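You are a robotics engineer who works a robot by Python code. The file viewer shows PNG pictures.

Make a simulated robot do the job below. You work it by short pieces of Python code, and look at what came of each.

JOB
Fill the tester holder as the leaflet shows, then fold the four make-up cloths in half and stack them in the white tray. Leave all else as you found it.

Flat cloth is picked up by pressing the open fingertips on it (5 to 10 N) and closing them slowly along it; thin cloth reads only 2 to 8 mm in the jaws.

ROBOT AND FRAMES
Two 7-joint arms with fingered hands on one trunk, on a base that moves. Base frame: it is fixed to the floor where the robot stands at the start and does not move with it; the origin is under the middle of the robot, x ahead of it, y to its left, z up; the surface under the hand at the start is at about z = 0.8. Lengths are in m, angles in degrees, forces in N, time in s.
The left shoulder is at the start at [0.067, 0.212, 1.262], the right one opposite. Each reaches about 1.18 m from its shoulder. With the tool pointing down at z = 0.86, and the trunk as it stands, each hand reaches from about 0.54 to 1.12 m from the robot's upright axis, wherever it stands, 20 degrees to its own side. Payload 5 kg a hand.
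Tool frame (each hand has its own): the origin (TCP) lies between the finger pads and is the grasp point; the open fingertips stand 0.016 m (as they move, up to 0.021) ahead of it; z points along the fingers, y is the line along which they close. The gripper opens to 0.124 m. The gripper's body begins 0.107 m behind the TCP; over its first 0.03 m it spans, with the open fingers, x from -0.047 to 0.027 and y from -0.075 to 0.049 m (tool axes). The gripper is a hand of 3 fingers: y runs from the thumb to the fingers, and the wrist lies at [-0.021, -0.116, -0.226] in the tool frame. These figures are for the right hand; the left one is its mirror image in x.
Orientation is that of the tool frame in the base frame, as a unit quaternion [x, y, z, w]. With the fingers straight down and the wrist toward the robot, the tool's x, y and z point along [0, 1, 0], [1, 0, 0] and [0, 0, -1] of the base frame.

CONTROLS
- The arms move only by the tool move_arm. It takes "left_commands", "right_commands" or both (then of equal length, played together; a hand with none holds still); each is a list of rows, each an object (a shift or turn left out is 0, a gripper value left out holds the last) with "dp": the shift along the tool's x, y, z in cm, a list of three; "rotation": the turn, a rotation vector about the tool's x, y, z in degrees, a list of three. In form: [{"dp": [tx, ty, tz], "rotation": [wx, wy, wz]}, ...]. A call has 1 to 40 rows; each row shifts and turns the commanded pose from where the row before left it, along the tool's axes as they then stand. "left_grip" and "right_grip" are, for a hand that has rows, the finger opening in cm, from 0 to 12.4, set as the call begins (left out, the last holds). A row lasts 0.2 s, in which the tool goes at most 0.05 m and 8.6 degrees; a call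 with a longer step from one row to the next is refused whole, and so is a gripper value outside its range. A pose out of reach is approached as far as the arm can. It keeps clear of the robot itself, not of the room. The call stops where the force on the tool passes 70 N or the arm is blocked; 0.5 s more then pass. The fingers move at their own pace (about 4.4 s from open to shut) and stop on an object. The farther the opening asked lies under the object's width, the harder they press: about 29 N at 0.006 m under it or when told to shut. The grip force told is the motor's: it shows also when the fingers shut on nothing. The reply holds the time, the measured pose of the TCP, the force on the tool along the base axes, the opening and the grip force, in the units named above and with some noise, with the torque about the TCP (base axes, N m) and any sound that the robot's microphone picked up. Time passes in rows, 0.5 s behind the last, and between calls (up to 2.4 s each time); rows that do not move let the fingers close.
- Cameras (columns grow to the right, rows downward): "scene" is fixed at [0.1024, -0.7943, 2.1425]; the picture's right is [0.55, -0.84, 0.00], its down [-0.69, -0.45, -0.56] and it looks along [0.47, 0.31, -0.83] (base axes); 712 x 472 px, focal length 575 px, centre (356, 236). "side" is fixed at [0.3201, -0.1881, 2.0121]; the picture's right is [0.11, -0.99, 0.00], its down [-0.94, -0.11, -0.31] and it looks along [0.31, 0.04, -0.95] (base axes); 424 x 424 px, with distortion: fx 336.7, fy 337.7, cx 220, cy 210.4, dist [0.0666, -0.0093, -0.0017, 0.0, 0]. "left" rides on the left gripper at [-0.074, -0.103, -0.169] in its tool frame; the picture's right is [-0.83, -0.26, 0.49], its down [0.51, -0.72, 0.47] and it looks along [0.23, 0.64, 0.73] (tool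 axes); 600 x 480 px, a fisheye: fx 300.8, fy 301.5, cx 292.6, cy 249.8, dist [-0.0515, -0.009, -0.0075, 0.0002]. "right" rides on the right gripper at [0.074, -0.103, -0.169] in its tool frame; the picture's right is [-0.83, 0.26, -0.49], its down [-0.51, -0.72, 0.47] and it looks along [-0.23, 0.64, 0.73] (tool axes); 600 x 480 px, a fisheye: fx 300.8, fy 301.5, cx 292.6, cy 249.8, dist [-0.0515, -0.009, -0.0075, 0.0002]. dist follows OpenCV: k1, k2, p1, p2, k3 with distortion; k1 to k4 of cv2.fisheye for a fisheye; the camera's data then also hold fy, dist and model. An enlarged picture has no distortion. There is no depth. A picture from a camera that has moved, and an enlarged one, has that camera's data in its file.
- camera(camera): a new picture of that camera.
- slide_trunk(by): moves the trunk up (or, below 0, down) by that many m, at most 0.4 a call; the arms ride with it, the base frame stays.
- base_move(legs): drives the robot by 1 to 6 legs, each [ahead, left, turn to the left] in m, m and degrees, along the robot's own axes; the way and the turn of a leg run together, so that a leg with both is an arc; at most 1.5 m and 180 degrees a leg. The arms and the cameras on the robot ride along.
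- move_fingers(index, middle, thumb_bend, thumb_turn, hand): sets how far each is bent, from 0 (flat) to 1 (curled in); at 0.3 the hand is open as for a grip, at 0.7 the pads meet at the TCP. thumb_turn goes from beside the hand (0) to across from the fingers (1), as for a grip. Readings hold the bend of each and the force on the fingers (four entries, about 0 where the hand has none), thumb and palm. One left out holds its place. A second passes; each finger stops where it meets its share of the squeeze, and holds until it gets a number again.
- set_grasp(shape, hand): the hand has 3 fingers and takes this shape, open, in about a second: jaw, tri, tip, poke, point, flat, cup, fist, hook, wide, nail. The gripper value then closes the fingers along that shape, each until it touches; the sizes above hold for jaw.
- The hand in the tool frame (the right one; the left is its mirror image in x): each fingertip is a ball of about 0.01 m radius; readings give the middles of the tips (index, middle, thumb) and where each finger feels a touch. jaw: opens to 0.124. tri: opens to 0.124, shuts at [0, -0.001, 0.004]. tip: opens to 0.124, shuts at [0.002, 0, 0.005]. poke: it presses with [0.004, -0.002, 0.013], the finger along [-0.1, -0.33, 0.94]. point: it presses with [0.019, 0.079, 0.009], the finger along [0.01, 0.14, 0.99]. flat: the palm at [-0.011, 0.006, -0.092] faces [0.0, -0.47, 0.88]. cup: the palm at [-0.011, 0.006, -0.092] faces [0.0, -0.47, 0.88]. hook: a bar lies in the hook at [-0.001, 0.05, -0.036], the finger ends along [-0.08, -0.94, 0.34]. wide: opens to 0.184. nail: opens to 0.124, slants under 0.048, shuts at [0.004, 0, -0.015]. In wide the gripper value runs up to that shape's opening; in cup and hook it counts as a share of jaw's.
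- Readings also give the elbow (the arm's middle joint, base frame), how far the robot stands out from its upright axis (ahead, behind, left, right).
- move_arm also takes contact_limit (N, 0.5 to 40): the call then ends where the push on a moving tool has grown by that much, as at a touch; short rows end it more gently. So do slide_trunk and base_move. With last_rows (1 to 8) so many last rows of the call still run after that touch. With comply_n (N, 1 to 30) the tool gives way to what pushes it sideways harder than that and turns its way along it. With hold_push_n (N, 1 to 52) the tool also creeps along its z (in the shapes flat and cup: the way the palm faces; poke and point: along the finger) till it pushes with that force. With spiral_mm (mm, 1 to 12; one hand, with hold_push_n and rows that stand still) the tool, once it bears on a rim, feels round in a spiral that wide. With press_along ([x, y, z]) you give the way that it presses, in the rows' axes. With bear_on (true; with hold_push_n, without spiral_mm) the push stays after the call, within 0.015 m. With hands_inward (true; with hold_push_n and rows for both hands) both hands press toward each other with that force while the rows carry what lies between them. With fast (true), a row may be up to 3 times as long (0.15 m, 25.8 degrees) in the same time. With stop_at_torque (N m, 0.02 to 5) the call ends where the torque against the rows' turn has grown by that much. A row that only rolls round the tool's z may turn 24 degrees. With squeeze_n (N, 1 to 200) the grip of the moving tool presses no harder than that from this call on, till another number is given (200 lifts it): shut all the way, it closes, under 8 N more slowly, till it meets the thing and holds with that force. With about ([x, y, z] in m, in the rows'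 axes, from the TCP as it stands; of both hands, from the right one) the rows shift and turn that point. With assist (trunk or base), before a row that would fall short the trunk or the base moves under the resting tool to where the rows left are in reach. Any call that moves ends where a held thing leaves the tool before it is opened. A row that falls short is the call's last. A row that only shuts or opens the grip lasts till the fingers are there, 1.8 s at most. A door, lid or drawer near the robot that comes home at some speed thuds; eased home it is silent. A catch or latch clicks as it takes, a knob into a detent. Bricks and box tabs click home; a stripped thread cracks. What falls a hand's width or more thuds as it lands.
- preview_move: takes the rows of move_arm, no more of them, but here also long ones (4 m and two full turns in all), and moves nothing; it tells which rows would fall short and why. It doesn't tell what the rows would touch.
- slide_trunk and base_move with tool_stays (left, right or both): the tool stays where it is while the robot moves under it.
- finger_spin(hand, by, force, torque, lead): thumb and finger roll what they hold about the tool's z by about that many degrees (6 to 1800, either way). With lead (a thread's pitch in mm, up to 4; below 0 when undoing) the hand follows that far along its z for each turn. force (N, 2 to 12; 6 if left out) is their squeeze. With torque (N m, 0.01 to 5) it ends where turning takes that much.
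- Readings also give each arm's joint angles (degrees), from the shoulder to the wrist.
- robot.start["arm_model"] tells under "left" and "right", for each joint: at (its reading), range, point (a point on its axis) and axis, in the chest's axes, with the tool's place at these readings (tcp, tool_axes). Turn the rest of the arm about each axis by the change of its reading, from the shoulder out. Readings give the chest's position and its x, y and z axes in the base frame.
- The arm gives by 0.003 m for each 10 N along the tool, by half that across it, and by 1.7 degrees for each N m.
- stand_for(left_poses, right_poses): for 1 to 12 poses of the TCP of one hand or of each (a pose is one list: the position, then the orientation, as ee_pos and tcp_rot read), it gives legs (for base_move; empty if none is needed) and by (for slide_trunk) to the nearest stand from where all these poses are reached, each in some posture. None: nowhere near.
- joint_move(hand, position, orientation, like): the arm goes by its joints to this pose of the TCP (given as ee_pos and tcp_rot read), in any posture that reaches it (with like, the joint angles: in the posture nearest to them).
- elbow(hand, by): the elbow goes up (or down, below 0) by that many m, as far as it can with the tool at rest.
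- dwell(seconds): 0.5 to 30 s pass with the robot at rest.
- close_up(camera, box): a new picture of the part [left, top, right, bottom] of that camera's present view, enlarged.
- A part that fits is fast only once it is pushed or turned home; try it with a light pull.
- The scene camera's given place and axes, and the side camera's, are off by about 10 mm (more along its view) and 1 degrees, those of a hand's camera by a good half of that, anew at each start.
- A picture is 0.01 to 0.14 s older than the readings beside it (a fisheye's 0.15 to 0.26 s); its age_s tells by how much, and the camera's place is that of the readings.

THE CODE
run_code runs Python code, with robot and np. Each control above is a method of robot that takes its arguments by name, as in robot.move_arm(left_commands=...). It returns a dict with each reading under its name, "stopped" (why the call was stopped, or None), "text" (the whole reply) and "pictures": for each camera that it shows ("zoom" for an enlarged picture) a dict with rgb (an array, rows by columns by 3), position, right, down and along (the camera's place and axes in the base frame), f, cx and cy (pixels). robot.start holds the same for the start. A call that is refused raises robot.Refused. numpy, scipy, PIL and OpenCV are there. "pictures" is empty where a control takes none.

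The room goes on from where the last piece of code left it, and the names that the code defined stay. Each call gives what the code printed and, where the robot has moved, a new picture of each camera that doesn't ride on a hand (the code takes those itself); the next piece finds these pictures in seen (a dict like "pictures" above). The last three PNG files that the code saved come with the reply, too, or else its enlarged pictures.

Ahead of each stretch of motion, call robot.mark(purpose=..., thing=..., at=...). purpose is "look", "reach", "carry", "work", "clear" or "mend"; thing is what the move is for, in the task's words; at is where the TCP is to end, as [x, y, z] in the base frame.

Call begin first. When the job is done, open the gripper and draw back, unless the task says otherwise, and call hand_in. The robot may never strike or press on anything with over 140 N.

Request:
begin()

```text
The code runs in /workdir/runs/start0.
time_s: 0.0
left_ee_pos: [0.6699, 0.0425, 1.0304]
left_tcp_rot: [0.708, 0.706, -0.001, -0.001]
left_wrist_force: [0.0, 0.0, 0.0]
left_torque: [0.0, 0.0, 0.0]
left_opening: 0.1236
left_finger_force: 0.0
left_shape: jaw
left_bend: [0.3, 0.3, 0.3, 0.97]
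left_finger forces: [0.1, 0.0, 0.0, 0.1, 0.1, 0.0]
left_fingertips: [[-0.0087, 0.0706, 0.0041], [0.0161, 0.0711, 0.0044], [0.0, -0.0721, 0.0015]]
left_joint angles: [78.0, 28.4, -47.4, 122.0, 32.7, -108.5, 57.6]
left_elbow: [0.426, 0.4161, 1.0189]
right_ee_pos: [0.4498, -0.4863, 1.0781]
right_tcp_rot: [0.708, 0.706, 0.001, 0.002]
right_wrist_force: [0.0, 0.0, 0.0]
right_torque: [0.0, 0.0, 0.0]
right_opening: 0.1238
right_finger_force: 0.0
right_shape: jaw
right_bend: [0.3, 0.3, 0.3, 0.97]
right_finger forces: [0.0, 0.0, 0.1, 0.0, 0.0, 0.0]
right_fingertips: [[0.0085, 0.0712, 0.0036], [-0.0163, 0.0714, 0.0057], [-0.0007, -0.0719, 0.0017]]
right_joint angles: [31.6, 145.8, -41.4, 137.7, 29.0, -3.0, 99.4]
right_elbow: [0.051, -0.5, 1.6441]
trunk travel left (down, up): [-0.454, 0.109]
robot x, y, heading: [0.0003, -0.0009, 0.2]
stands out: [0.77, 0.26, 0.51, 0.6]
chest position: [0.0486, -0.0001, 1.2703]
chest axes: [[0.9045, 0.0, -0.4265], [0.0, 1.0, 0.0], [0.4265, 0.0, 0.9045]]
at 0 s; pictures: scene, side
```

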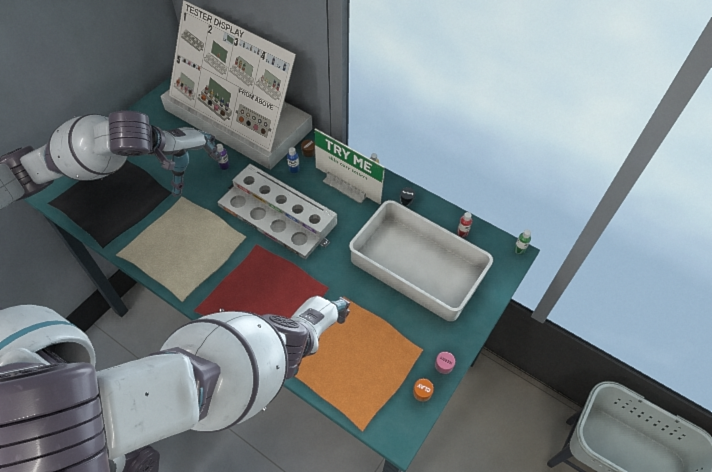

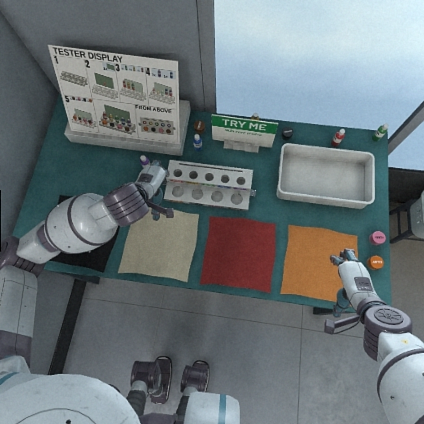

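```python
from PIL import Image
def sv(p,name):
    Image.fromarray(np.asarray(p['rgb']).astype(np.uint8)).save(name)
r=robot.close_up(camera="side",box=[40,35,190,150]); print(r['text']); print({k:v for k,v in r['pictures']['zoom'].items() if k!='rgb'}, r['pictures']['zoom']['rgb'].shape)
sv(r['pictures']['zoom'],'a.png')
r=robot.close_up(camera="scene",box=[160,0,310,160]); sv(r['pictures']['zoom'],'b.png')
r=robot.close_up(camera="scene",box=[200,120,400,270]); sv(r['pictures']['zoom'],'c.png')
print(robot.start.keys())
print(robot.start['arm_model'])
```

```text
2.88 times; it has an f, cx and cy of its own
{'position': array([ 0.3201, -0.1881,  2.0121]), 'right': array([ 0.1147, -0.9934,  0.    ]), 'down': array([-0.9448, -0.1091, -0.3089]), 'along': array([ 0.3069,  0.0354, -0.9511]), 'f': 971.0, 'cx': 508.7, 'cy': 544.0, 'age_s': 0.07} (424, 424, 3)
dict_keys(['stopped', 'text', 'time_s', 'left_ee_pos', 'left_tcp_rot', 'left_wrist_force', 'left_torque', 'left_opening', 'left_finger_force', 'left_shape', 'left_bend', 'left_finger forces', 'left_fingertips', 'left_joint angles', 'left_elbow', 'right_ee_pos', 'right_tcp_rot', 'right_wrist_force', 'right_torque', 'right_opening', 'right_finger_force', 'right_shape', 'right_bend', 'right_finger forces', 'right_fingertips', 'right_joint angles', 'right_elbow', 'trunk travel left (down, up)', 'robot x, y, heading', 'stands out', 'chest position', 'chest axes', 'pictures', 'arm_model'])
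{'left': {'at': [78.04, 28.42, -47.43, 122.04, 32.73, -108.5, 57.64], 'range': [[-66.0, 170.0], [-23.0, 147.0], [-147.0, 147.0], [2.0, 144.0], [-164.0, 164.0], [-115.0, 115.0], [-172.0, 172.0]], 'point': [[0.02, 0.1279, 0.0], [0.02, 0.2117, 0.0], [0.1435, 0.28, -0.0262], [0.4489, 0.4162, -0.066], [0.4777, 0.3051, 0.0239], [0.4636, 0.0644, 0.2029], [0.5123, 0.0642, 0.1773]], 'axis': [[0.0, -1.0, 0.0], [0.2072, 0.0, 0.9783], [-0.8604, -0.476, 0.1822], [0.1625, -0.595, -0.7871], [0.0469, 0.8015, -0.5962], [-0.3962, -0.533, -0.7477], [-0.8844, 0.0028, 0.4666]], 'slides': [False, False, False, False, False, False, False], 'tcp': [0.6643, 0.0425, 0.0481], 'tool_axes': [[0.0038, 1.0, 0.001], [0.9049, -0.0038, 0.4255], [0.4255, -0.0007, -0.9049]]}, 'right': {'at': [31.63, 145.77, -41.37, 137.74, 28.98, -2.97, 99.45], 'range': [[-66.0, 170.0], [-23.0, 147.0], [-147.0, 147.0], [2.0, 144.0], [-164.0, 164.0], [-115.0, 115.0], [-172.0, 172.0]], 'point': [[0.02, -0.128, 0.0], [0.02, -0.2117, 0.0], [-0.0422, -0.2925, 0.101], [-0.1575, -0.5005, 0.3395], [-0.0212, -0.5217, 0.2923], [0.2436, -0.507, 0.1514], [0.2923, -0.5071, 0.1259]], 'axis': [[0.0, -1.0, 0.0], [-0.8514, 0.0, -0.5244], [-0.4336, -0.5625, 0.704], [0.3414, 0.6205, 0.706], [0.8817, 0.0488, -0.4692], [0.4564, 0.1635, 0.8746], [0.8867, -0.0023, -0.4623]], 'slides': [False, False, False, False, False, False, False], 'tcp': [0.4451, -0.4862, -0.0025], 'tool_axes': [[0.0023, 1.0, -0.0005], [0.9028, -0.0018, 0.43], [0.43, -0.0015, -0.9028]]}}
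at 0 s; pictures: a.png, b.png, c.png
```

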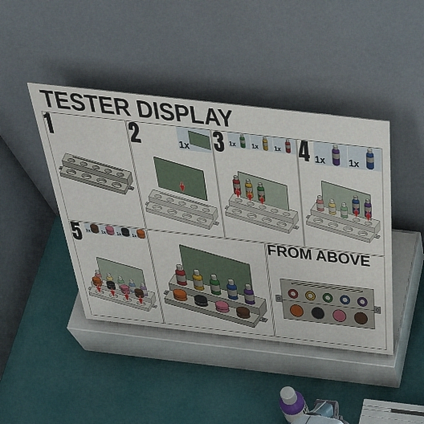

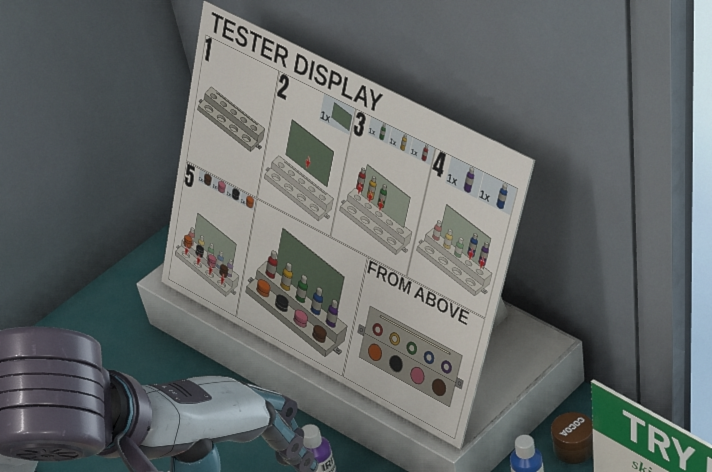

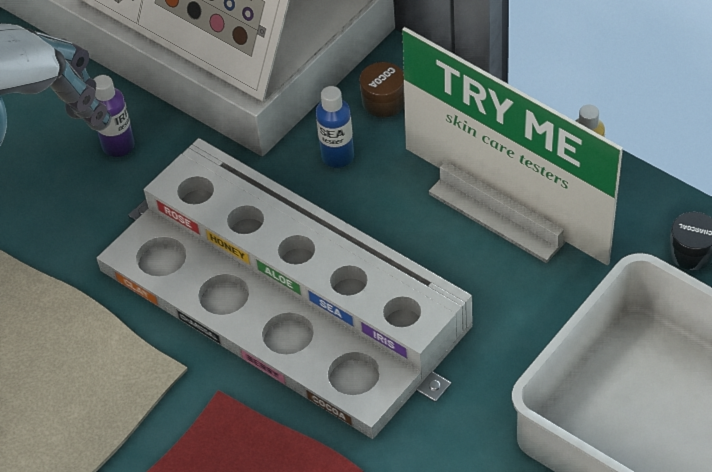

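```python
r=robot.close_up(camera="scene",box=[195,10,300,90]); sv(r['pictures']['zoom'],'a.png')
r=robot.close_up(camera="scene",box=[165,55,285,150]); sv(r['pictures']['zoom'],'b.png')
r=robot.close_up(camera="side",box=[60,80,180,140]); sv(r['pictures']['zoom'],'c.png')
```

```text
at 0 s; pictures: a.png, b.png, c.png
```

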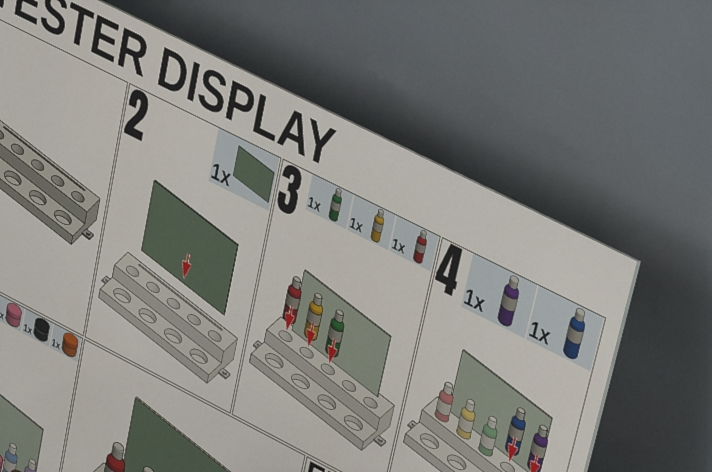

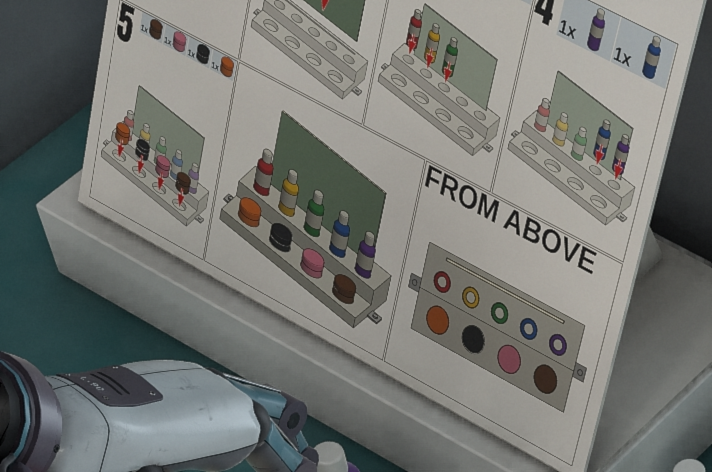

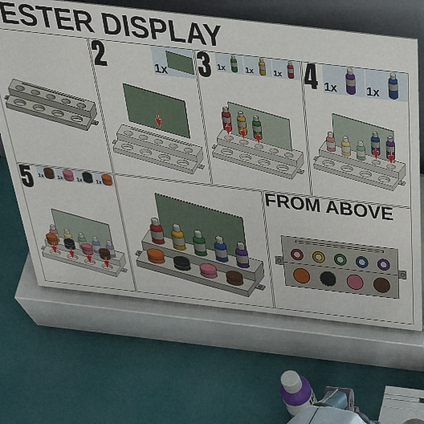

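```python
r=robot.close_up(camera="side",box=[130,100,290,220]); sv(r['pictures']['zoom'],'a.png')
r=robot.close_up(camera="side",box=[270,105,400,225]); sv(r['pictures']['zoom'],'b.png')
r=robot.close_up(camera="scene",box=[360,140,560,280]); sv(r['pictures']['zoom'],'c.png')
```

```text
at 0 s; pictures: a.png, b.png, c.png
```

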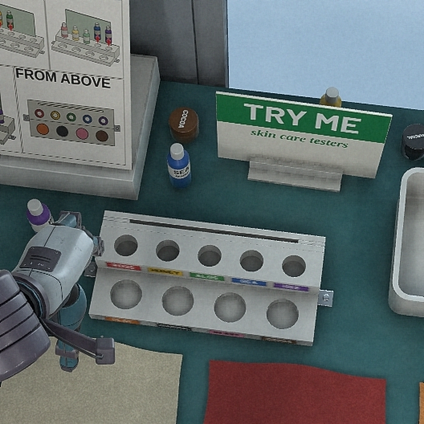

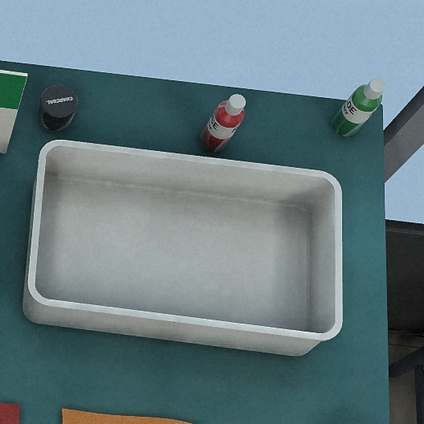

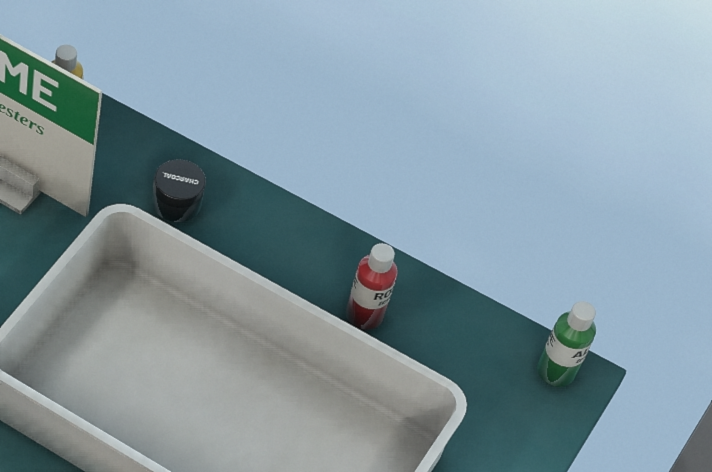

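```python
PIC={}
for c in ['left','right']:
    r=robot.camera(camera=c); p=r['pictures'][c]; PIC[c+'0']=p; sv(p,c+'.png'); print(r['text']); print({k:v for k,v in p.items() if k!='rgb'})
PIC['scene0']=robot.start['pictures']['scene'];PIC['side0']=robot.start['pictures']['side']
print({k:v for k,v in PIC['scene0'].items() if k!='rgb'});print({k:v for k,v in PIC['side0'].items() if k!='rgb'})
import os; print(os.getcwd(), os.listdir('.'))
```

```text
taken
{'position': array([ 0.5659, -0.0307,  1.1991]), 'right': array([-0.2649, -0.8304, -0.4899]), 'down': array([-0.7202,  0.5083, -0.4721]), 'along': array([ 0.6411,  0.2278, -0.7328]), 'f': 300.8, 'cx': 292.6, 'cy': 249.8, 'fy': 301.5, 'dist': array([-0.0515, -0.009 , -0.0075,  0.0002]), 'model': 'fisheye', 'age_s': 0.222}
taken
{'position': array([ 0.3465, -0.4134,  1.2463]), 'right': array([ 0.2587, -0.8288,  0.4961]), 'down': array([-0.7204, -0.5078, -0.4725]), 'along': array([ 0.6435, -0.2352, -0.7285]), 'f': 300.8, 'cx': 292.6, 'cy': 249.8, 'fy': 301.5, 'dist': array([-0.0515, -0.009 , -0.0075,  0.0002]), 'model': 'fisheye', 'age_s': 0.214}
{'position': array([ 0.1024, -0.7943,  2.1425]), 'right': array([ 0.5481, -0.8364,  0.    ]), 'down': array([-0.6904, -0.4524, -0.5645]), 'along': array([ 0.4722,  0.3094, -0.8254]), 'f': 575.1, 'cx': 356.0, 'cy': 236.0, 'age_s': 0.115}
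{'position': array([ 0.3201, -0.1881,  2.0121]), 'right': array([ 0.1147, -0.9934,  0.    ]), 'down': array([-0.9448, -0.1091, -0.3089]), 'along': array([ 0.3069,  0.0354, -0.9511]), 'f': 336.7, 'cx': 220.0, 'cy': 210.4, 'fy': 337.7, 'dist': array([ 0.0666, -0.0093, -0.0017,  0.    ,  0.    ]), 'model': 'radial', 'age_s': 0.07}
/workdir/runs/start0 ['now.json', '.link', '.new', 'a.png', '.mark', 'c.png', '.shown', 'printed.txt', 'left.png', 'pics', 'b.png', 'right.png']
at 0 s; pictures: left.png, right.png
```

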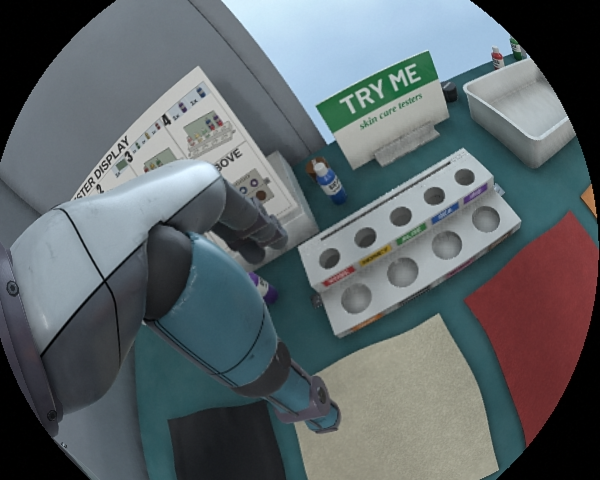

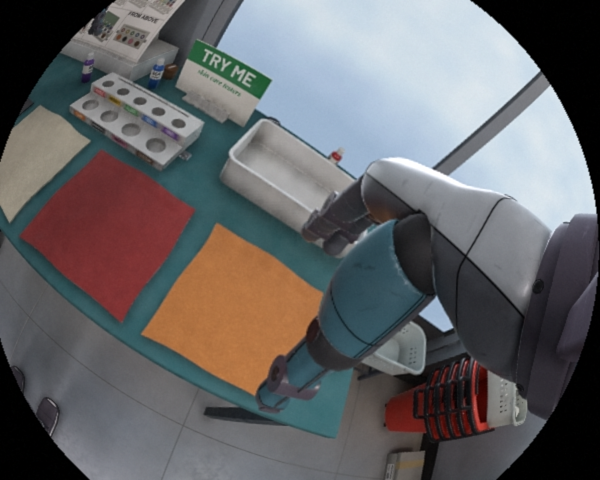

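```python
lib = r'''
import numpy as np, cv2
from PIL import Image, ImageDraw
from scipy.spatial.transform import Rotation as Rot
from scipy.optimize import least_squares
def sv(p,name):
    a=p['rgb'] if isinstance(p,dict) else p
    Image.fromarray(np.asarray(a).astype(np.uint8)).save(name)
def camR(p):
    M=np.array([p['right'],p['down'],p['along']],float).T
    u,s,vt=np.linalg.svd(M); return u@vt
def proj_c(p,Xc):
    Xc=np.atleast_2d(Xc); x=Xc[:,0]/Xc[:,2]; y=Xc[:,1]/Xc[:,2]
    fx=p['f']; fy=p.get('fy',fx); m=p.get('model')
    if m=='fisheye':
        k=p['dist']; rr=np.hypot(Xc[:,0],Xc[:,1]); th=np.arctan2(rr,Xc[:,2])
        td=th*(1+k[0]*th**2+k[1]*th**4+k[2]*th**6+k[3]*th**8)
        x=td*Xc[:,0]/np.maximum(rr,1e-12); y=td*Xc[:,1]/np.maximum(rr,1e-12)
    elif m is not None:
        k1,k2,p1,p2,k3=p['dist']; r2=x*x+y*y; g=1+k1*r2+k2*r2**2+k3*r2**3
        x,y=x*g+2*p1*x*y+p2*(r2+2*x*x), y*g+p1*(r2+2*y*y)+2*p2*x*y
    return np.c_[fx*x+p['cx'],fy*y+p['cy']]
def unproj_c(p,uv):
    uv=np.atleast_2d(np.array(uv,float)); fx=p['f']; fy=p.get('fy',fx); m=p.get('model')
    x=(uv[:,0]-p['cx'])/fx; y=(uv[:,1]-p['cy'])/fy
    if m=='fisheye':
        k=p['dist']; td=np.hypot(x,y); th=td.copy()
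        for i in range(30): th=td/(1+k[0]*th**2+k[1]*th**4+k[2]*th**6+k[3]*th**8)
        s=np.sin(th)/np.maximum(td,1e-12); return np.c_[x*s,y*s,np.cos(th)]
    if m is not None:
        k1,k2,p1,p2,k3=p['dist']; x0,y0=x.copy(),y.copy()
        for i in range(30):
            r2=x*x+y*y; g=1+k1*r2+k2*r2**2+k3*r2**3
            x,y=(x0-2*p1*x*y-p2*(r2+2*x*x))/g,(y0-p1*(r2+2*y*y)-2*p2*x*y)/g
    d=np.c_[x,y,np.ones_like(x)]; return d/np.linalg.norm(d,axis=1,keepdims=True)
'''
open('lib.py','w').write(lib); exec(lib)
def cu(cam,box,key,save=None):
    r=robot.close_up(camera=cam,box=box); p=r['pictures']['zoom']; p=dict(p); p['cam']=cam; PIC[key]=p
    if save: sv(p,save)
    return p
p=cu('left',[280,130,540,350],'L0h','a.png'); print({k:v for k,v in p.items() if k!='rgb'},p['rgb'].shape)
p=cu('right',[50,30,230,180],'R0h','b.png'); print({k:v for k,v in p.items() if k!='rgb'})
p=cu('side',[160,140,262,225],'D0h','c.png'); print({k:v for k,v in p.items() if k!='rgb'})
```

```text
{'position': array([ 0.5659, -0.0307,  1.1991]), 'right': array([-0.2649, -0.8304, -0.4899]), 'down': array([-0.7202,  0.5083, -0.4721]), 'along': array([ 0.6411,  0.2278, -0.7328]), 'f': 436.9, 'cx': 19.3, 'cy': 327.6, 'age_s': 0.222, 'cam': 'left'} (600, 600, 3)
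{'position': array([ 0.3465, -0.4134,  1.2463]), 'right': array([ 0.2587, -0.8288,  0.4961]), 'down': array([-0.7204, -0.5078, -0.4725]), 'along': array([ 0.6435, -0.2352, -0.7285]), 'f': 311.2, 'cx': 667.1, 'cy': 667.1, 'age_s': 0.214, 'cam': 'right'}
{'position': array([ 0.3201, -0.1881,  2.0121]), 'right': array([ 0.1147, -0.9934,  0.    ]), 'down': array([-0.9448, -0.1091, -0.3089]), 'along': array([ 0.3069,  0.0354, -0.9511]), 'f': 1401.5, 'cx': 249.1, 'cy': 327.2, 'age_s': 0.07, 'cam': 'side'}
at 0 s; pictures: a.png, b.png, c.png
```

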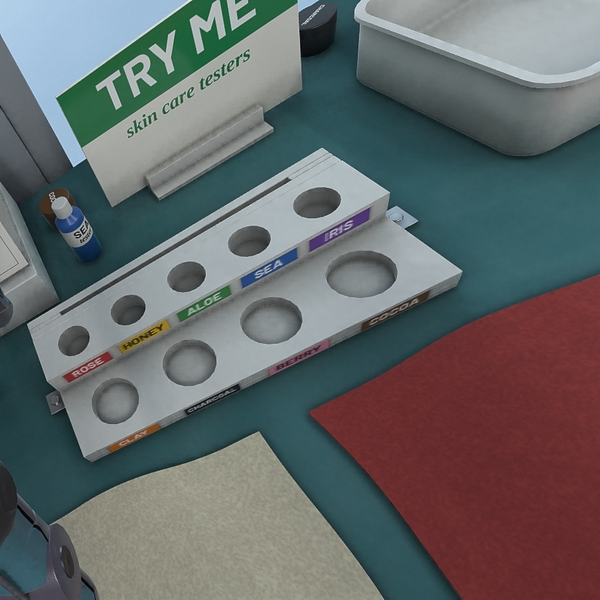

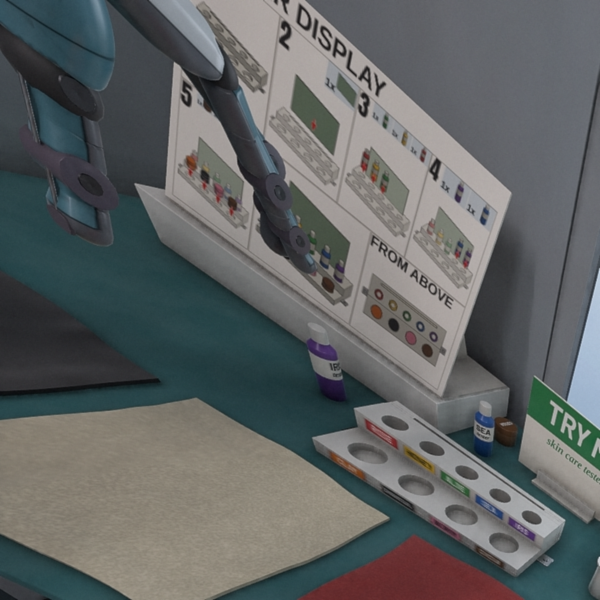

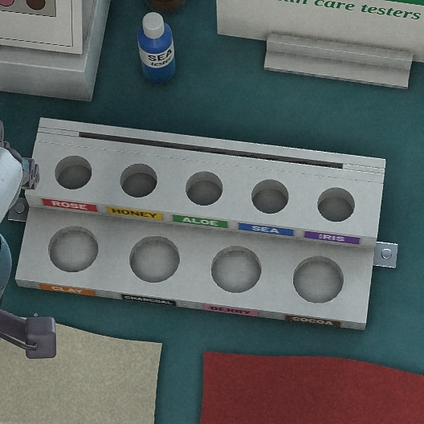

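```python
p=cu('scene',[205,155,345,260],'S0h','a.png')
p=cu('scene',[275,120,425,220],'S0c','b.png')
p=cu('side',[185,100,300,170],'D0c','c.png')
```

```text
at 0 s; pictures: a.png, b.png, c.png
```

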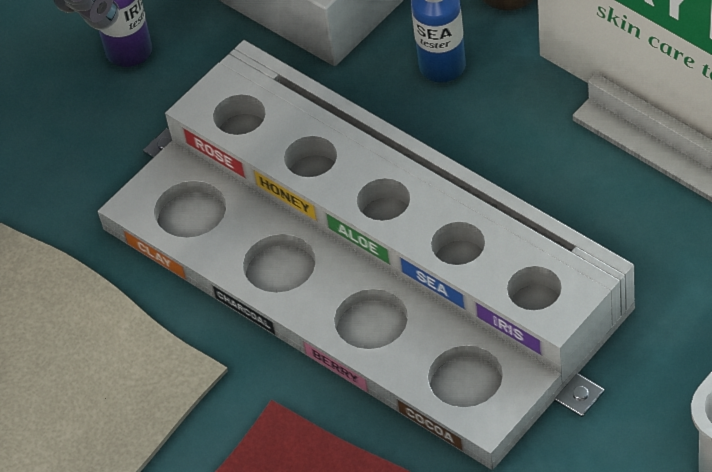

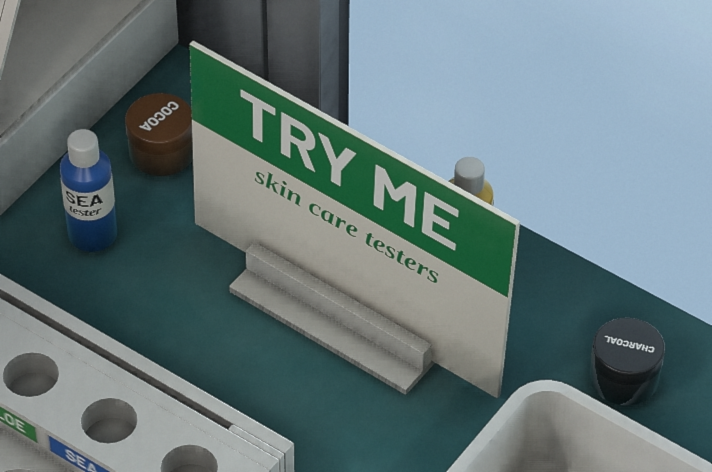

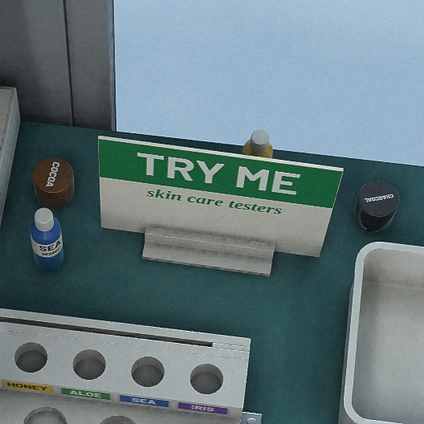

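```python
p=cu('left',[300,40,470,210],'L0c','a.png')
p=cu('right',[150,30,290,170],'R0c','b.png')
p=cu('right',[120,150,340,400],'R0o','c.png')
```

```text
at 0 s; pictures: a.png, b.png, c.png
```

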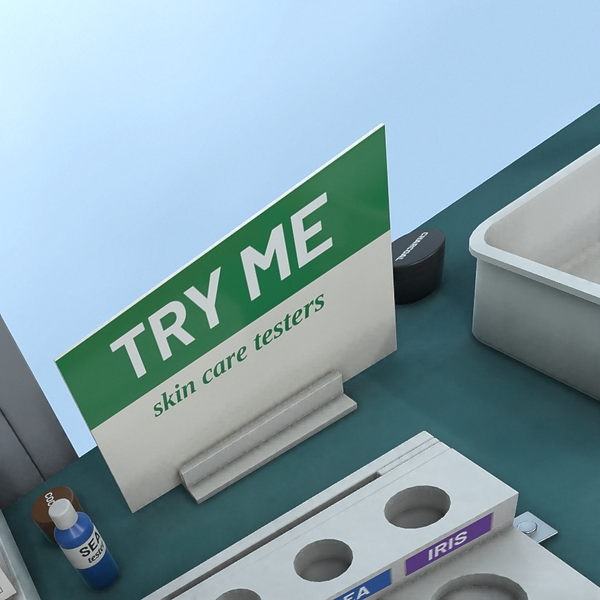

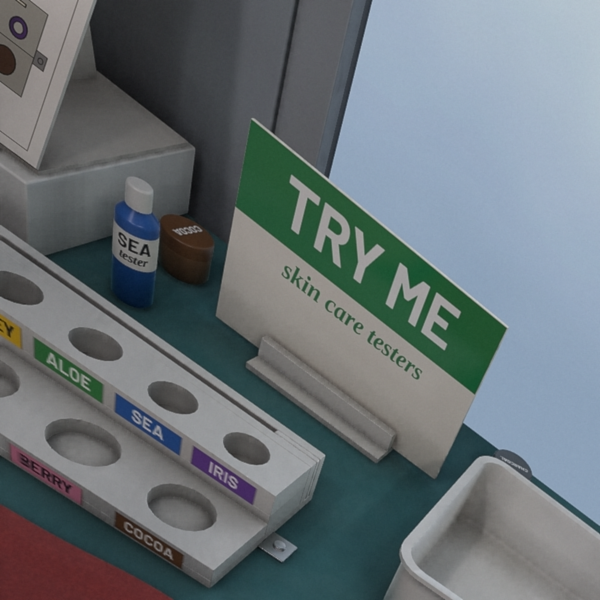

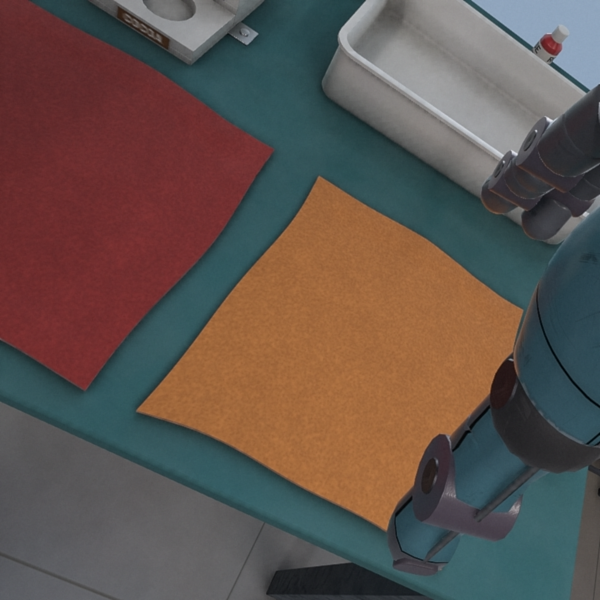

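```python
p=cu('scene',[280,285,475,440],'S0o','a.png')
p=cu('side',[270,195,400,325],'D0o','b.png')
p=cu('side',[110,180,290,320],'D0r','c.png')
```

```text
at 0 s; pictures: a.png, b.png, c.png
```

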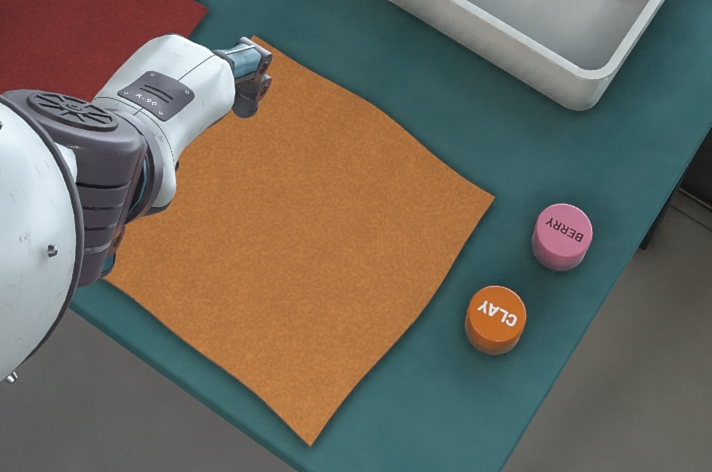

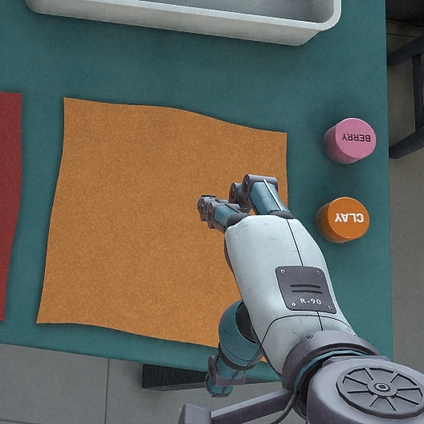

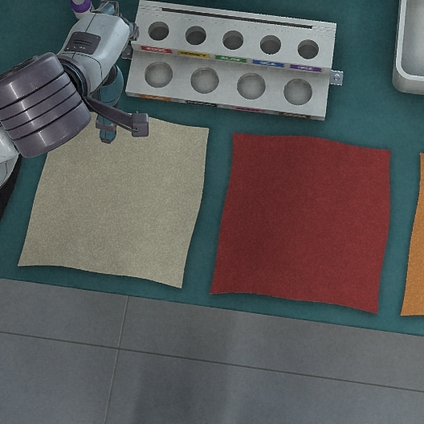

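```python
p=cu('scene',[25,140,265,310],'S0b','a.png')
p=cu('scene',[340,190,545,330],'S0t','b.png')
p=cu('side',[270,105,400,225],'D0t','c.png')
```

```text
at 0 s; pictures: a.png, b.png, c.png
```

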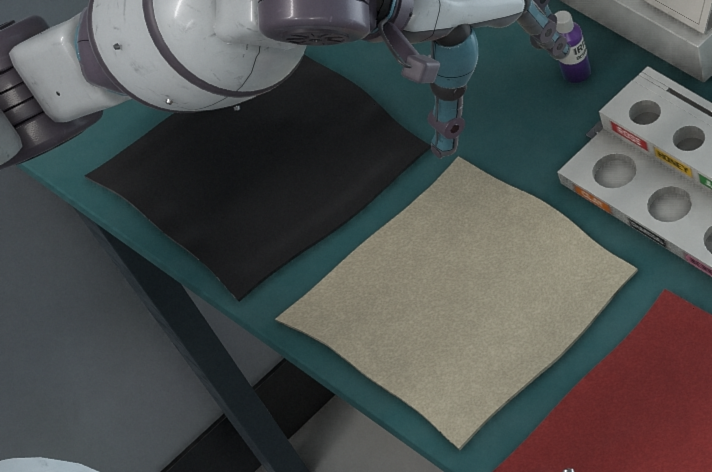

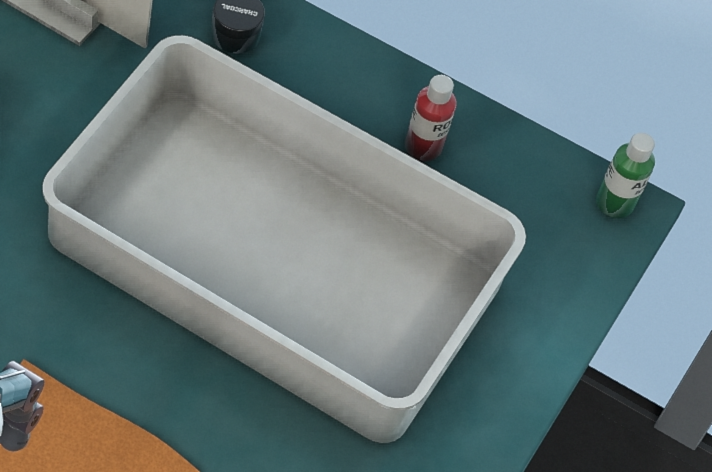

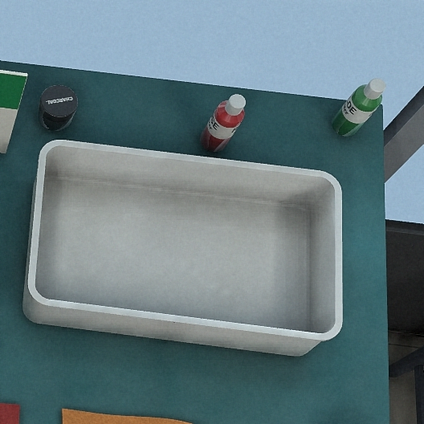

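```python
OBS={
'S0h':dict(b1=(239,115),b2=(310.5,156.5),b3=(383.5,199.5),b4=(457.5,243.5),b5=(534,288),j1=(190,209),j2=(279,263),j3=(370.5,318.5),j4=(465,376),uBL=(243,40),uBR=(633,264),uFL=(165,112),uFR=(560,348),lFL=(98,211),lFR=(491,455),beFR=(227,369),reFL=(272,401),scR=(582,394)),
'D0h':dict(b1=(73,172.5),b2=(138.5,180.5),b3=(204,188.5),b4=(270,196.5),b5=(336,204.5),j1=(73.5,248.5),j2=(154.5,259),j3=(236,269),j4=(318,279.5),uBL=(40,117.5),uBR=(386,159),lFR=(366,323),lFL=(16,279),uFR=(377,238),beFR=(162,343),reFL=(204,352),scR=(386,254)),
'L0h':dict(b1=(73.5,341),b2=(128,310),b3=(186,277),b4=(249,241.5),b5=(317,202.5),j1=(115,401),j2=(189.5,362.5),j3=(271,320.5),j4=(362,273.5),uBL=(27,323),uBR=(323,148),uFR=(390,192),uFL=(50,383),lFR=(462,271),lFL=(84,456),beFR=(259,432),reFL=(309,412),scR=(397,217)),
'R0h':dict(b1=(395,423),b2=(431,448),b3=(467,473),b4=(500,495),b5=(531,517),j1=(367,453),j2=(416,485),j3=(461,515),j4=(503,543),lFL=(312,438),uFL=(354,408),uBL=(397,401),uBR=(565,521),beFR=(389,518),reFL=(414,536),beFL=(196,398),blFR=(160,380),IRIS=(317,327),SEA=(485,404)),
'R0c':dict(cTL=(252,119),cTR=(508,327),cBL=(216,316),cBR=(435,479),b3=(95,344),b4=(173,397),b5=(246,448),j3=(83,442),j4=(181,507),uBR=(325,456),SEA=(139,185),COCOA=(187,230),scR=(280,546)),
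'L0c':dict(cTL=(55,360),cTR=(384,124),cBL=(133,513),cBR=(397,349),SEA=(62,509),CHAR=(417,247),b5=(417,507),b4=(324,560),uBR=(425,431),uFR=(518,493),scR=(527,526)),
'S0c':dict(cTL=(191,43),cTR=(517,222),cBL=(195,223),cBR=(499,397),SEA=(82,140),COCOA=(160,116),HONEY=(469,167),CHAR=(629.5,343.5)),
'D0c':dict(cTL=(98,138),cTR=(343,169),cBL=(101,232),cBR=(321,256),SEA=(43,216),COCOA=(53,174),HONEY=(260,137),CHAR=(379,198)),
'S0o':dict(orFL=(252,37),orFR=(494,197),BERRY=(564,230),CLAY=(497,313),reFR=(208,9)),
'D0o':dict(orFL=(64,97),orFR=(287,132),orNL=(37,323),BERRY=(353,138),CLAY=(347,218),reFR=(21,93)),
'R0o':dict(orFL=(319,177),orNL=(137,410),reFR=(273,150),reNR=(86,390),ROSE=(563,30),scR=(243,33)),
'D0r':dict(beFR=(209,128),beNL=(18,265),beNR=(181,288),reFL=(233,134),reFR=(391,150),reNR=(377,313),orFL=(421,153),orNL=(401,315)),
'S0b':dict(blFR=(431,147),beFL=(458,156),beFR=(637,269),beNL=(276,319),beNR=(460,449),reFL=(666,290),IRIS=(563,18)),
'S0t':dict(ROSE=(441,83),ALOE=(642,142),tabFR=(685,202),CHAR=(239,10)),
'D0t':dict(ROSE=(237,102),ALOE=(376,86),CHAR=(59,101),tabFR=(383,106)),
}
for k in ['left0','right0','scene0','side0']: PIC[k]=dict(PIC[k]); PIC[k]['cam']=k[:-1]
lib2=r'''
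CAMS=['scene','side','left','right']
CAL={c:np.zeros(6) for c in CAMS}
PCAL={}
def posekey(p): return (p['cam'],)+tuple(np.round(p['position'],3))
def cpose(p,cal=None,pcal=None):
    cal=CAL if cal is None else cal; pcal=PCAL if pcal is None else pcal
    R=camR(p); c=cal[p['cam']]
    pos=np.array(p['position'])+R@c[:3]; R=R@Rot.from_rotvec(c[3:]).as_matrix()
    k=posekey(p)
    if k in pcal:
        e=pcal[k]; pos=pos+e[:3]; R=Rot.from_rotvec(e[3:]).as_matrix()@R
    return pos,R
def P_(p): return PIC[p] if isinstance(p,str) else p
def proj(p,X):
    p=P_(p); pos,R=cpose(p); return proj_c(p,(np.atleast_2d(X)-pos)@R)
def ray(p,uv):
    p=P_(p); pos,R=cpose(p); return pos,unproj_c(p,uv)@R.T
def onz(p,uv,z):
    o,d=ray(p,uv); X=o+d*((z-o[2])/d[:,2])[:,None]; return X[0] if np.ndim(uv)==1 else X
def tri(obs):
    A=np.zeros((3,3));b=np.zeros(3)
    for p,uv in obs:
        o,d=ray(p,uv); d=d[0]; M=np.eye(3)-np.outer(d,d); A+=M; b+=M@o
    X=np.linalg.solve(A,b)
    return X
def bundle(OBS,extra=None,verbose=True):
    global PTS
    names={}
    for k,o in OBS.items():
        for n,uv in o.items(): names.setdefault(n,[]).append((k,uv))
    names={n:v for n,v in names.items() if len({posekey(PIC[k]) for k,_ in v})>1}
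    nl=list(names); X0=np.array([tri(names[n]) for n in nl])
    pk=sorted({posekey(PIC[k]) for k in OBS if PIC[k]['cam'] in('left','right')})
    idx={k:([nl.index(n) for n in o if n in nl],np.array([o[n] for n in o if n in nl],float),[n for n in o if n in nl]) for k,o in OBS.items()}
    def unpack(x):
        cal={c:x[6*i:6*i+6] for i,c in enumerate(CAMS)}
        pcal={k:x[24+6*i:30+6*i] for i,k in enumerate(pk)}
        return cal,pcal,x[24+6*len(pk):].reshape(-1,3)
    def res(x,det=False):
        cal,pcal,X=unpack(x); r=[]; D={}
        for k,(ii,uv,nn) in idx.items():
            if not ii: continue
            p=PIC[k]; pos,R=cpose(p,cal,pcal); e=proj_c(p,(X[ii]-pos)@R)-uv; r.append(e.ravel()/1.0); D[k]=dict(zip(nn,e))
        for c in CAMS:
            s=(np.array([.007,.007,.014,.011,.011,.011]) if c in('scene','side') else np.array([.004,.004,.006,.007,.007,.007]))
            r.append(cal[c]/s)
        for k in pk: r.append(pcal[k]/np.array([.002,.002,.002,.003,.003,.003]))
        if extra: r.append(np.array(extra(dict(zip(nl,X)))))
        return D if det else np.concatenate(r)
    x0=np.r_[np.concatenate([CAL[c] for c in CAMS]),np.zeros(6*len(pk)),X0.ravel()]
    s=least_squares(res,x0,loss='soft_l1',f_scale=2.0,x_scale=0.01)
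    cal,pcal,X=unpack(s.x); CAL.update(cal); PCAL.clear(); PCAL.update(pcal); PTS=dict(zip(nl,X))
    D=res(s.x,True)
    if verbose:
        for c in CAMS: print(c,np.round(cal[c][:3]*1000,1),np.round(np.degrees(cal[c][3:]),2))
        for k in pk: print(k,np.round(pcal[k][:3]*1000,1),np.round(np.degrees(pcal[k][3:]),2))
        for k,d in D.items():
            e=np.array(list(d.values())); print(k,'rms %.2f'%np.sqrt((e**2).mean()),[(n,np.round(v,1).tolist()) for n,v in d.items() if np.hypot(*v)>2.5])
    return PTS
'''
open('lib2.py','w').write(lib2); exec(lib2)
np.set_printoptions(suppress=True,precision=4,linewidth=160)
def extra(P):
    r=[]
    cl=[n for n in P if n[:2] in('be','re','or','bl')]
    zm=np.mean([P[n][2] for n in cl]); r+=[(P[n][2]-zm)/0.0015 for n in cl]
    for grp in (['b1','b2','b3','b4','b5','uBL','uBR','uFL','uFR'],['j1','j2','j3','j4','lFL','lFR'],['ROSE','ALOE','SEA','IRIS','HONEY'],['CLAY','BERRY','CHAR','COCOA'],['cTL','cTR'],['cBL','cBR']):
        zm=np.mean([P[n][2] for n in grp]); r+=[(P[n][2]-zm)/0.0005 for n in grp]
    r+=list((P['cTL'][:2]-P['cBL'][:2])/0.004)
    return r
PTS=bundle(OBS,extra)
for n,v in PTS.items(): print(n,v)
```

```text
scene [ 4.1 -0.3 -0.6] [-0.49  0.36 -0.64]
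side [1.2 0.3 9.3] [ 0.05 -0.13  0.19]
left [ 0.  -2.5  3. ] [ 0.11 -0.27  0.22]
right [-2.8  1.1 -8.7] [-0.11  0.03 -0.33]
('left', np.float64(0.566), np.float64(-0.031), np.float64(1.199)) [ 0.7 -0.2  0. ] [ 0.05 -0.03 -0.02]
('right', np.float64(0.346), np.float64(-0.413), np.float64(1.246)) [-0.9  0.6  0.1] [-0.05  0.03  0.03]
S0h rms 0.46 []
D0h rms 0.34 []
L0h rms 0.59 [('uFL', [-2.0, -1.5])]
R0h rms 0.42 []
R0c rms 0.39 []
L0c rms 0.91 [('CHAR', [-2.9, -0.6])]
S0c rms 0.39 []
D0c rms 1.25 [('cBL', [0.2, -4.5])]
S0o rms 0.66 []
D0o rms 0.68 []
R0o rms 0.62 []
D0r rms 0.52 []
S0b rms 0.35 []
S0t rms 0.24 []
D0t rms 0.38 []
b1 [0.8207 0.0293 0.8559]
b2 [ 0.8196 -0.0298  0.856 ]
b3 [ 0.8184 -0.0888  0.8559]
b4 [ 0.817  -0.1481  0.8562]
b5 [ 0.8158 -0.207   0.8562]
j1 [0.7585 0.0231 0.8287]
j2 [ 0.7569 -0.0508  0.8287]
j3 [ 0.7554 -0.1244  0.8288]
j4 [ 0.7535 -0.1984  0.8289]
uBL [0.8713 0.067  0.856 ]
uBR [ 0.8645 -0.2472  0.8558]
uFL [0.795  0.0687 0.856 ]
uFR [ 0.7889 -0.2457  0.856 ]
lFL [0.7247 0.07   0.8287]
lFR [ 0.718  -0.2443  0.8284]
beFR [ 0.6838 -0.0663  0.8135]
reFL [ 0.6806 -0.1046  0.8131]
scR [ 0.7914 -0.2583  0.8134]
beFL [0.6893 0.18   0.8136]
blFR [0.6827 0.2116 0.8139]
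IRIS [0.8482 0.1544 0.8984]
SEA [ 0.9556 -0.0274  0.8982]
cTL [ 1.0038 -0.0792  0.9715]
cTR [ 0.9944 -0.3138  0.9717]
cBL [ 0.9966 -0.0787  0.815 ]
cBR [ 0.9881 -0.3143  0.815 ]
COCOA [ 1.0377 -0.0227  0.8443]
CHAR [ 1.0463 -0.3693  0.8445]
HONEY [ 1.0709 -0.2358  0.8983]
orFL [ 0.6798 -0.3965  0.8144]
orFR [ 0.6676 -0.6405  0.8149]
BERRY [ 0.6613 -0.702   0.8443]
CLAY [ 0.5742 -0.692   0.8444]
reFR [ 0.6801 -0.3491  0.8139]
orNL [ 0.4335 -0.3805  0.8142]
reNR [ 0.4324 -0.3469  0.8136]
ROSE [ 1.0336 -0.5578  0.8983]
beNL [0.4418 0.1872 0.814 ]
beNR [ 0.4365 -0.0586  0.8136]
ALOE [ 1.0713 -0.714   0.8982]
tabFR [ 1.1039 -0.7624  0.8106]
at 0 s; pictures: none, as the robot has not moved
```

```python
lib3=r'''
def ortho(p,xr,yr,z,s=2000,grid=0.01,lab=2):
    """top view: up = +x, left = +y"""
    p=P_(p); H=int((xr[1]-xr[0])*s); W=int((yr[1]-yr[0])*s)
    xs=xr[1]-(np.arange(H))/s; ys=yr[1]-(np.arange(W))/s
    Y,X=np.meshgrid(ys,xs); Pn=np.c_[X.ravel(),Y.ravel(),np.full(X.size,z)]
    uv=proj(p,Pn).astype(np.float32)-0.5
    im=cv2.remap(np.asarray(p['rgb']).astype(np.uint8),uv[:,0].reshape(H,W),uv[:,1].reshape(H,W),cv2.INTER_CUBIC)
    if grid:
        ov=im.copy()
        for x in np.arange(np.ceil(xr[0]/grid-1e-6),xr[1]/grid):
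            r=int(round((xr[1]-x*grid)*s)); cv2.line(ov,(0,r),(W,r),(255,255,0),1)
        for y in np.arange(np.ceil(yr[0]/grid-1e-6),yr[1]/grid):
            c=int(round((yr[1]-y*grid)*s)); cv2.line(ov,(c,0),(c,H),(255,255,0),1)
        im=cv2.addWeighted(ov,0.25,im,0.75,0)
        for x in np.arange(np.ceil(xr[0]/grid-1e-6),xr[1]/grid):
            if int(x)%lab==0: cv2.putText(im,'%.3f'%(x*grid),(0,int(round((xr[1]-x*grid)*s))+4),0,0.38,(255,255,0),1,cv2.LINE_AA)
        for y in np.arange(np.ceil(yr[0]/grid-1e-6),yr[1]/grid):
            if int(y)%lab==0: cv2.putText(im,'%.2f'%(y*grid),(int(round((yr[1]-y*grid)*s))-16,10),0,0.38,(255,255,0),1,cv2.LINE_AA)
    return im
def crop(p,box,k=3,pts=None,grid=0):
    p=P_(p); a=np.asarray(p['rgb']).astype(np.uint8)[box[1]:box[3],box[0]:box[2]]
    a=cv2.resize(a,None,fx=k,fy=k,interpolation=cv2.INTER_CUBIC)
    if pts is not None:
        for u in proj(p,pts):
            cv2.circle(a,(int(round((u[0]-box[0])*k*8-4)),int(round((u[1]-box[1])*k*8-4))),8,(255,255,0),-1,cv2.LINE_AA,3)
    return a
def circ(c,r,z=None,n=24):
    t=np.linspace(0,2*np.pi,n,endpoint=False); return np.c_[c[0]+r*np.cos(t),c[1]+r*np.sin(t),np.full(n,c[2] if z is None else z)]
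'''
open('lib3.py','w').write(lib3); exec(lib3)
a=np.vstack([ortho(k,(0.78,0.89),(-0.26,0.08),0.856,3000) for k in ['S0h','D0h','L0h']]); sv(a,'a.png')
a=np.vstack([ortho(k,(0.71,0.80),(-0.26,0.08),0.8287,3000) for k in ['S0h','D0h','L0h']]); sv(a,'b.png')
a=np.vstack([ortho(k,(0.76,1.03),(-0.72,-0.30),0.885,1600,0.02,2) for k in ['S0t','D0t']]); sv(a,'c.png')
```

```text
at 0 s; pictures: a.png, b.png, c.png
```

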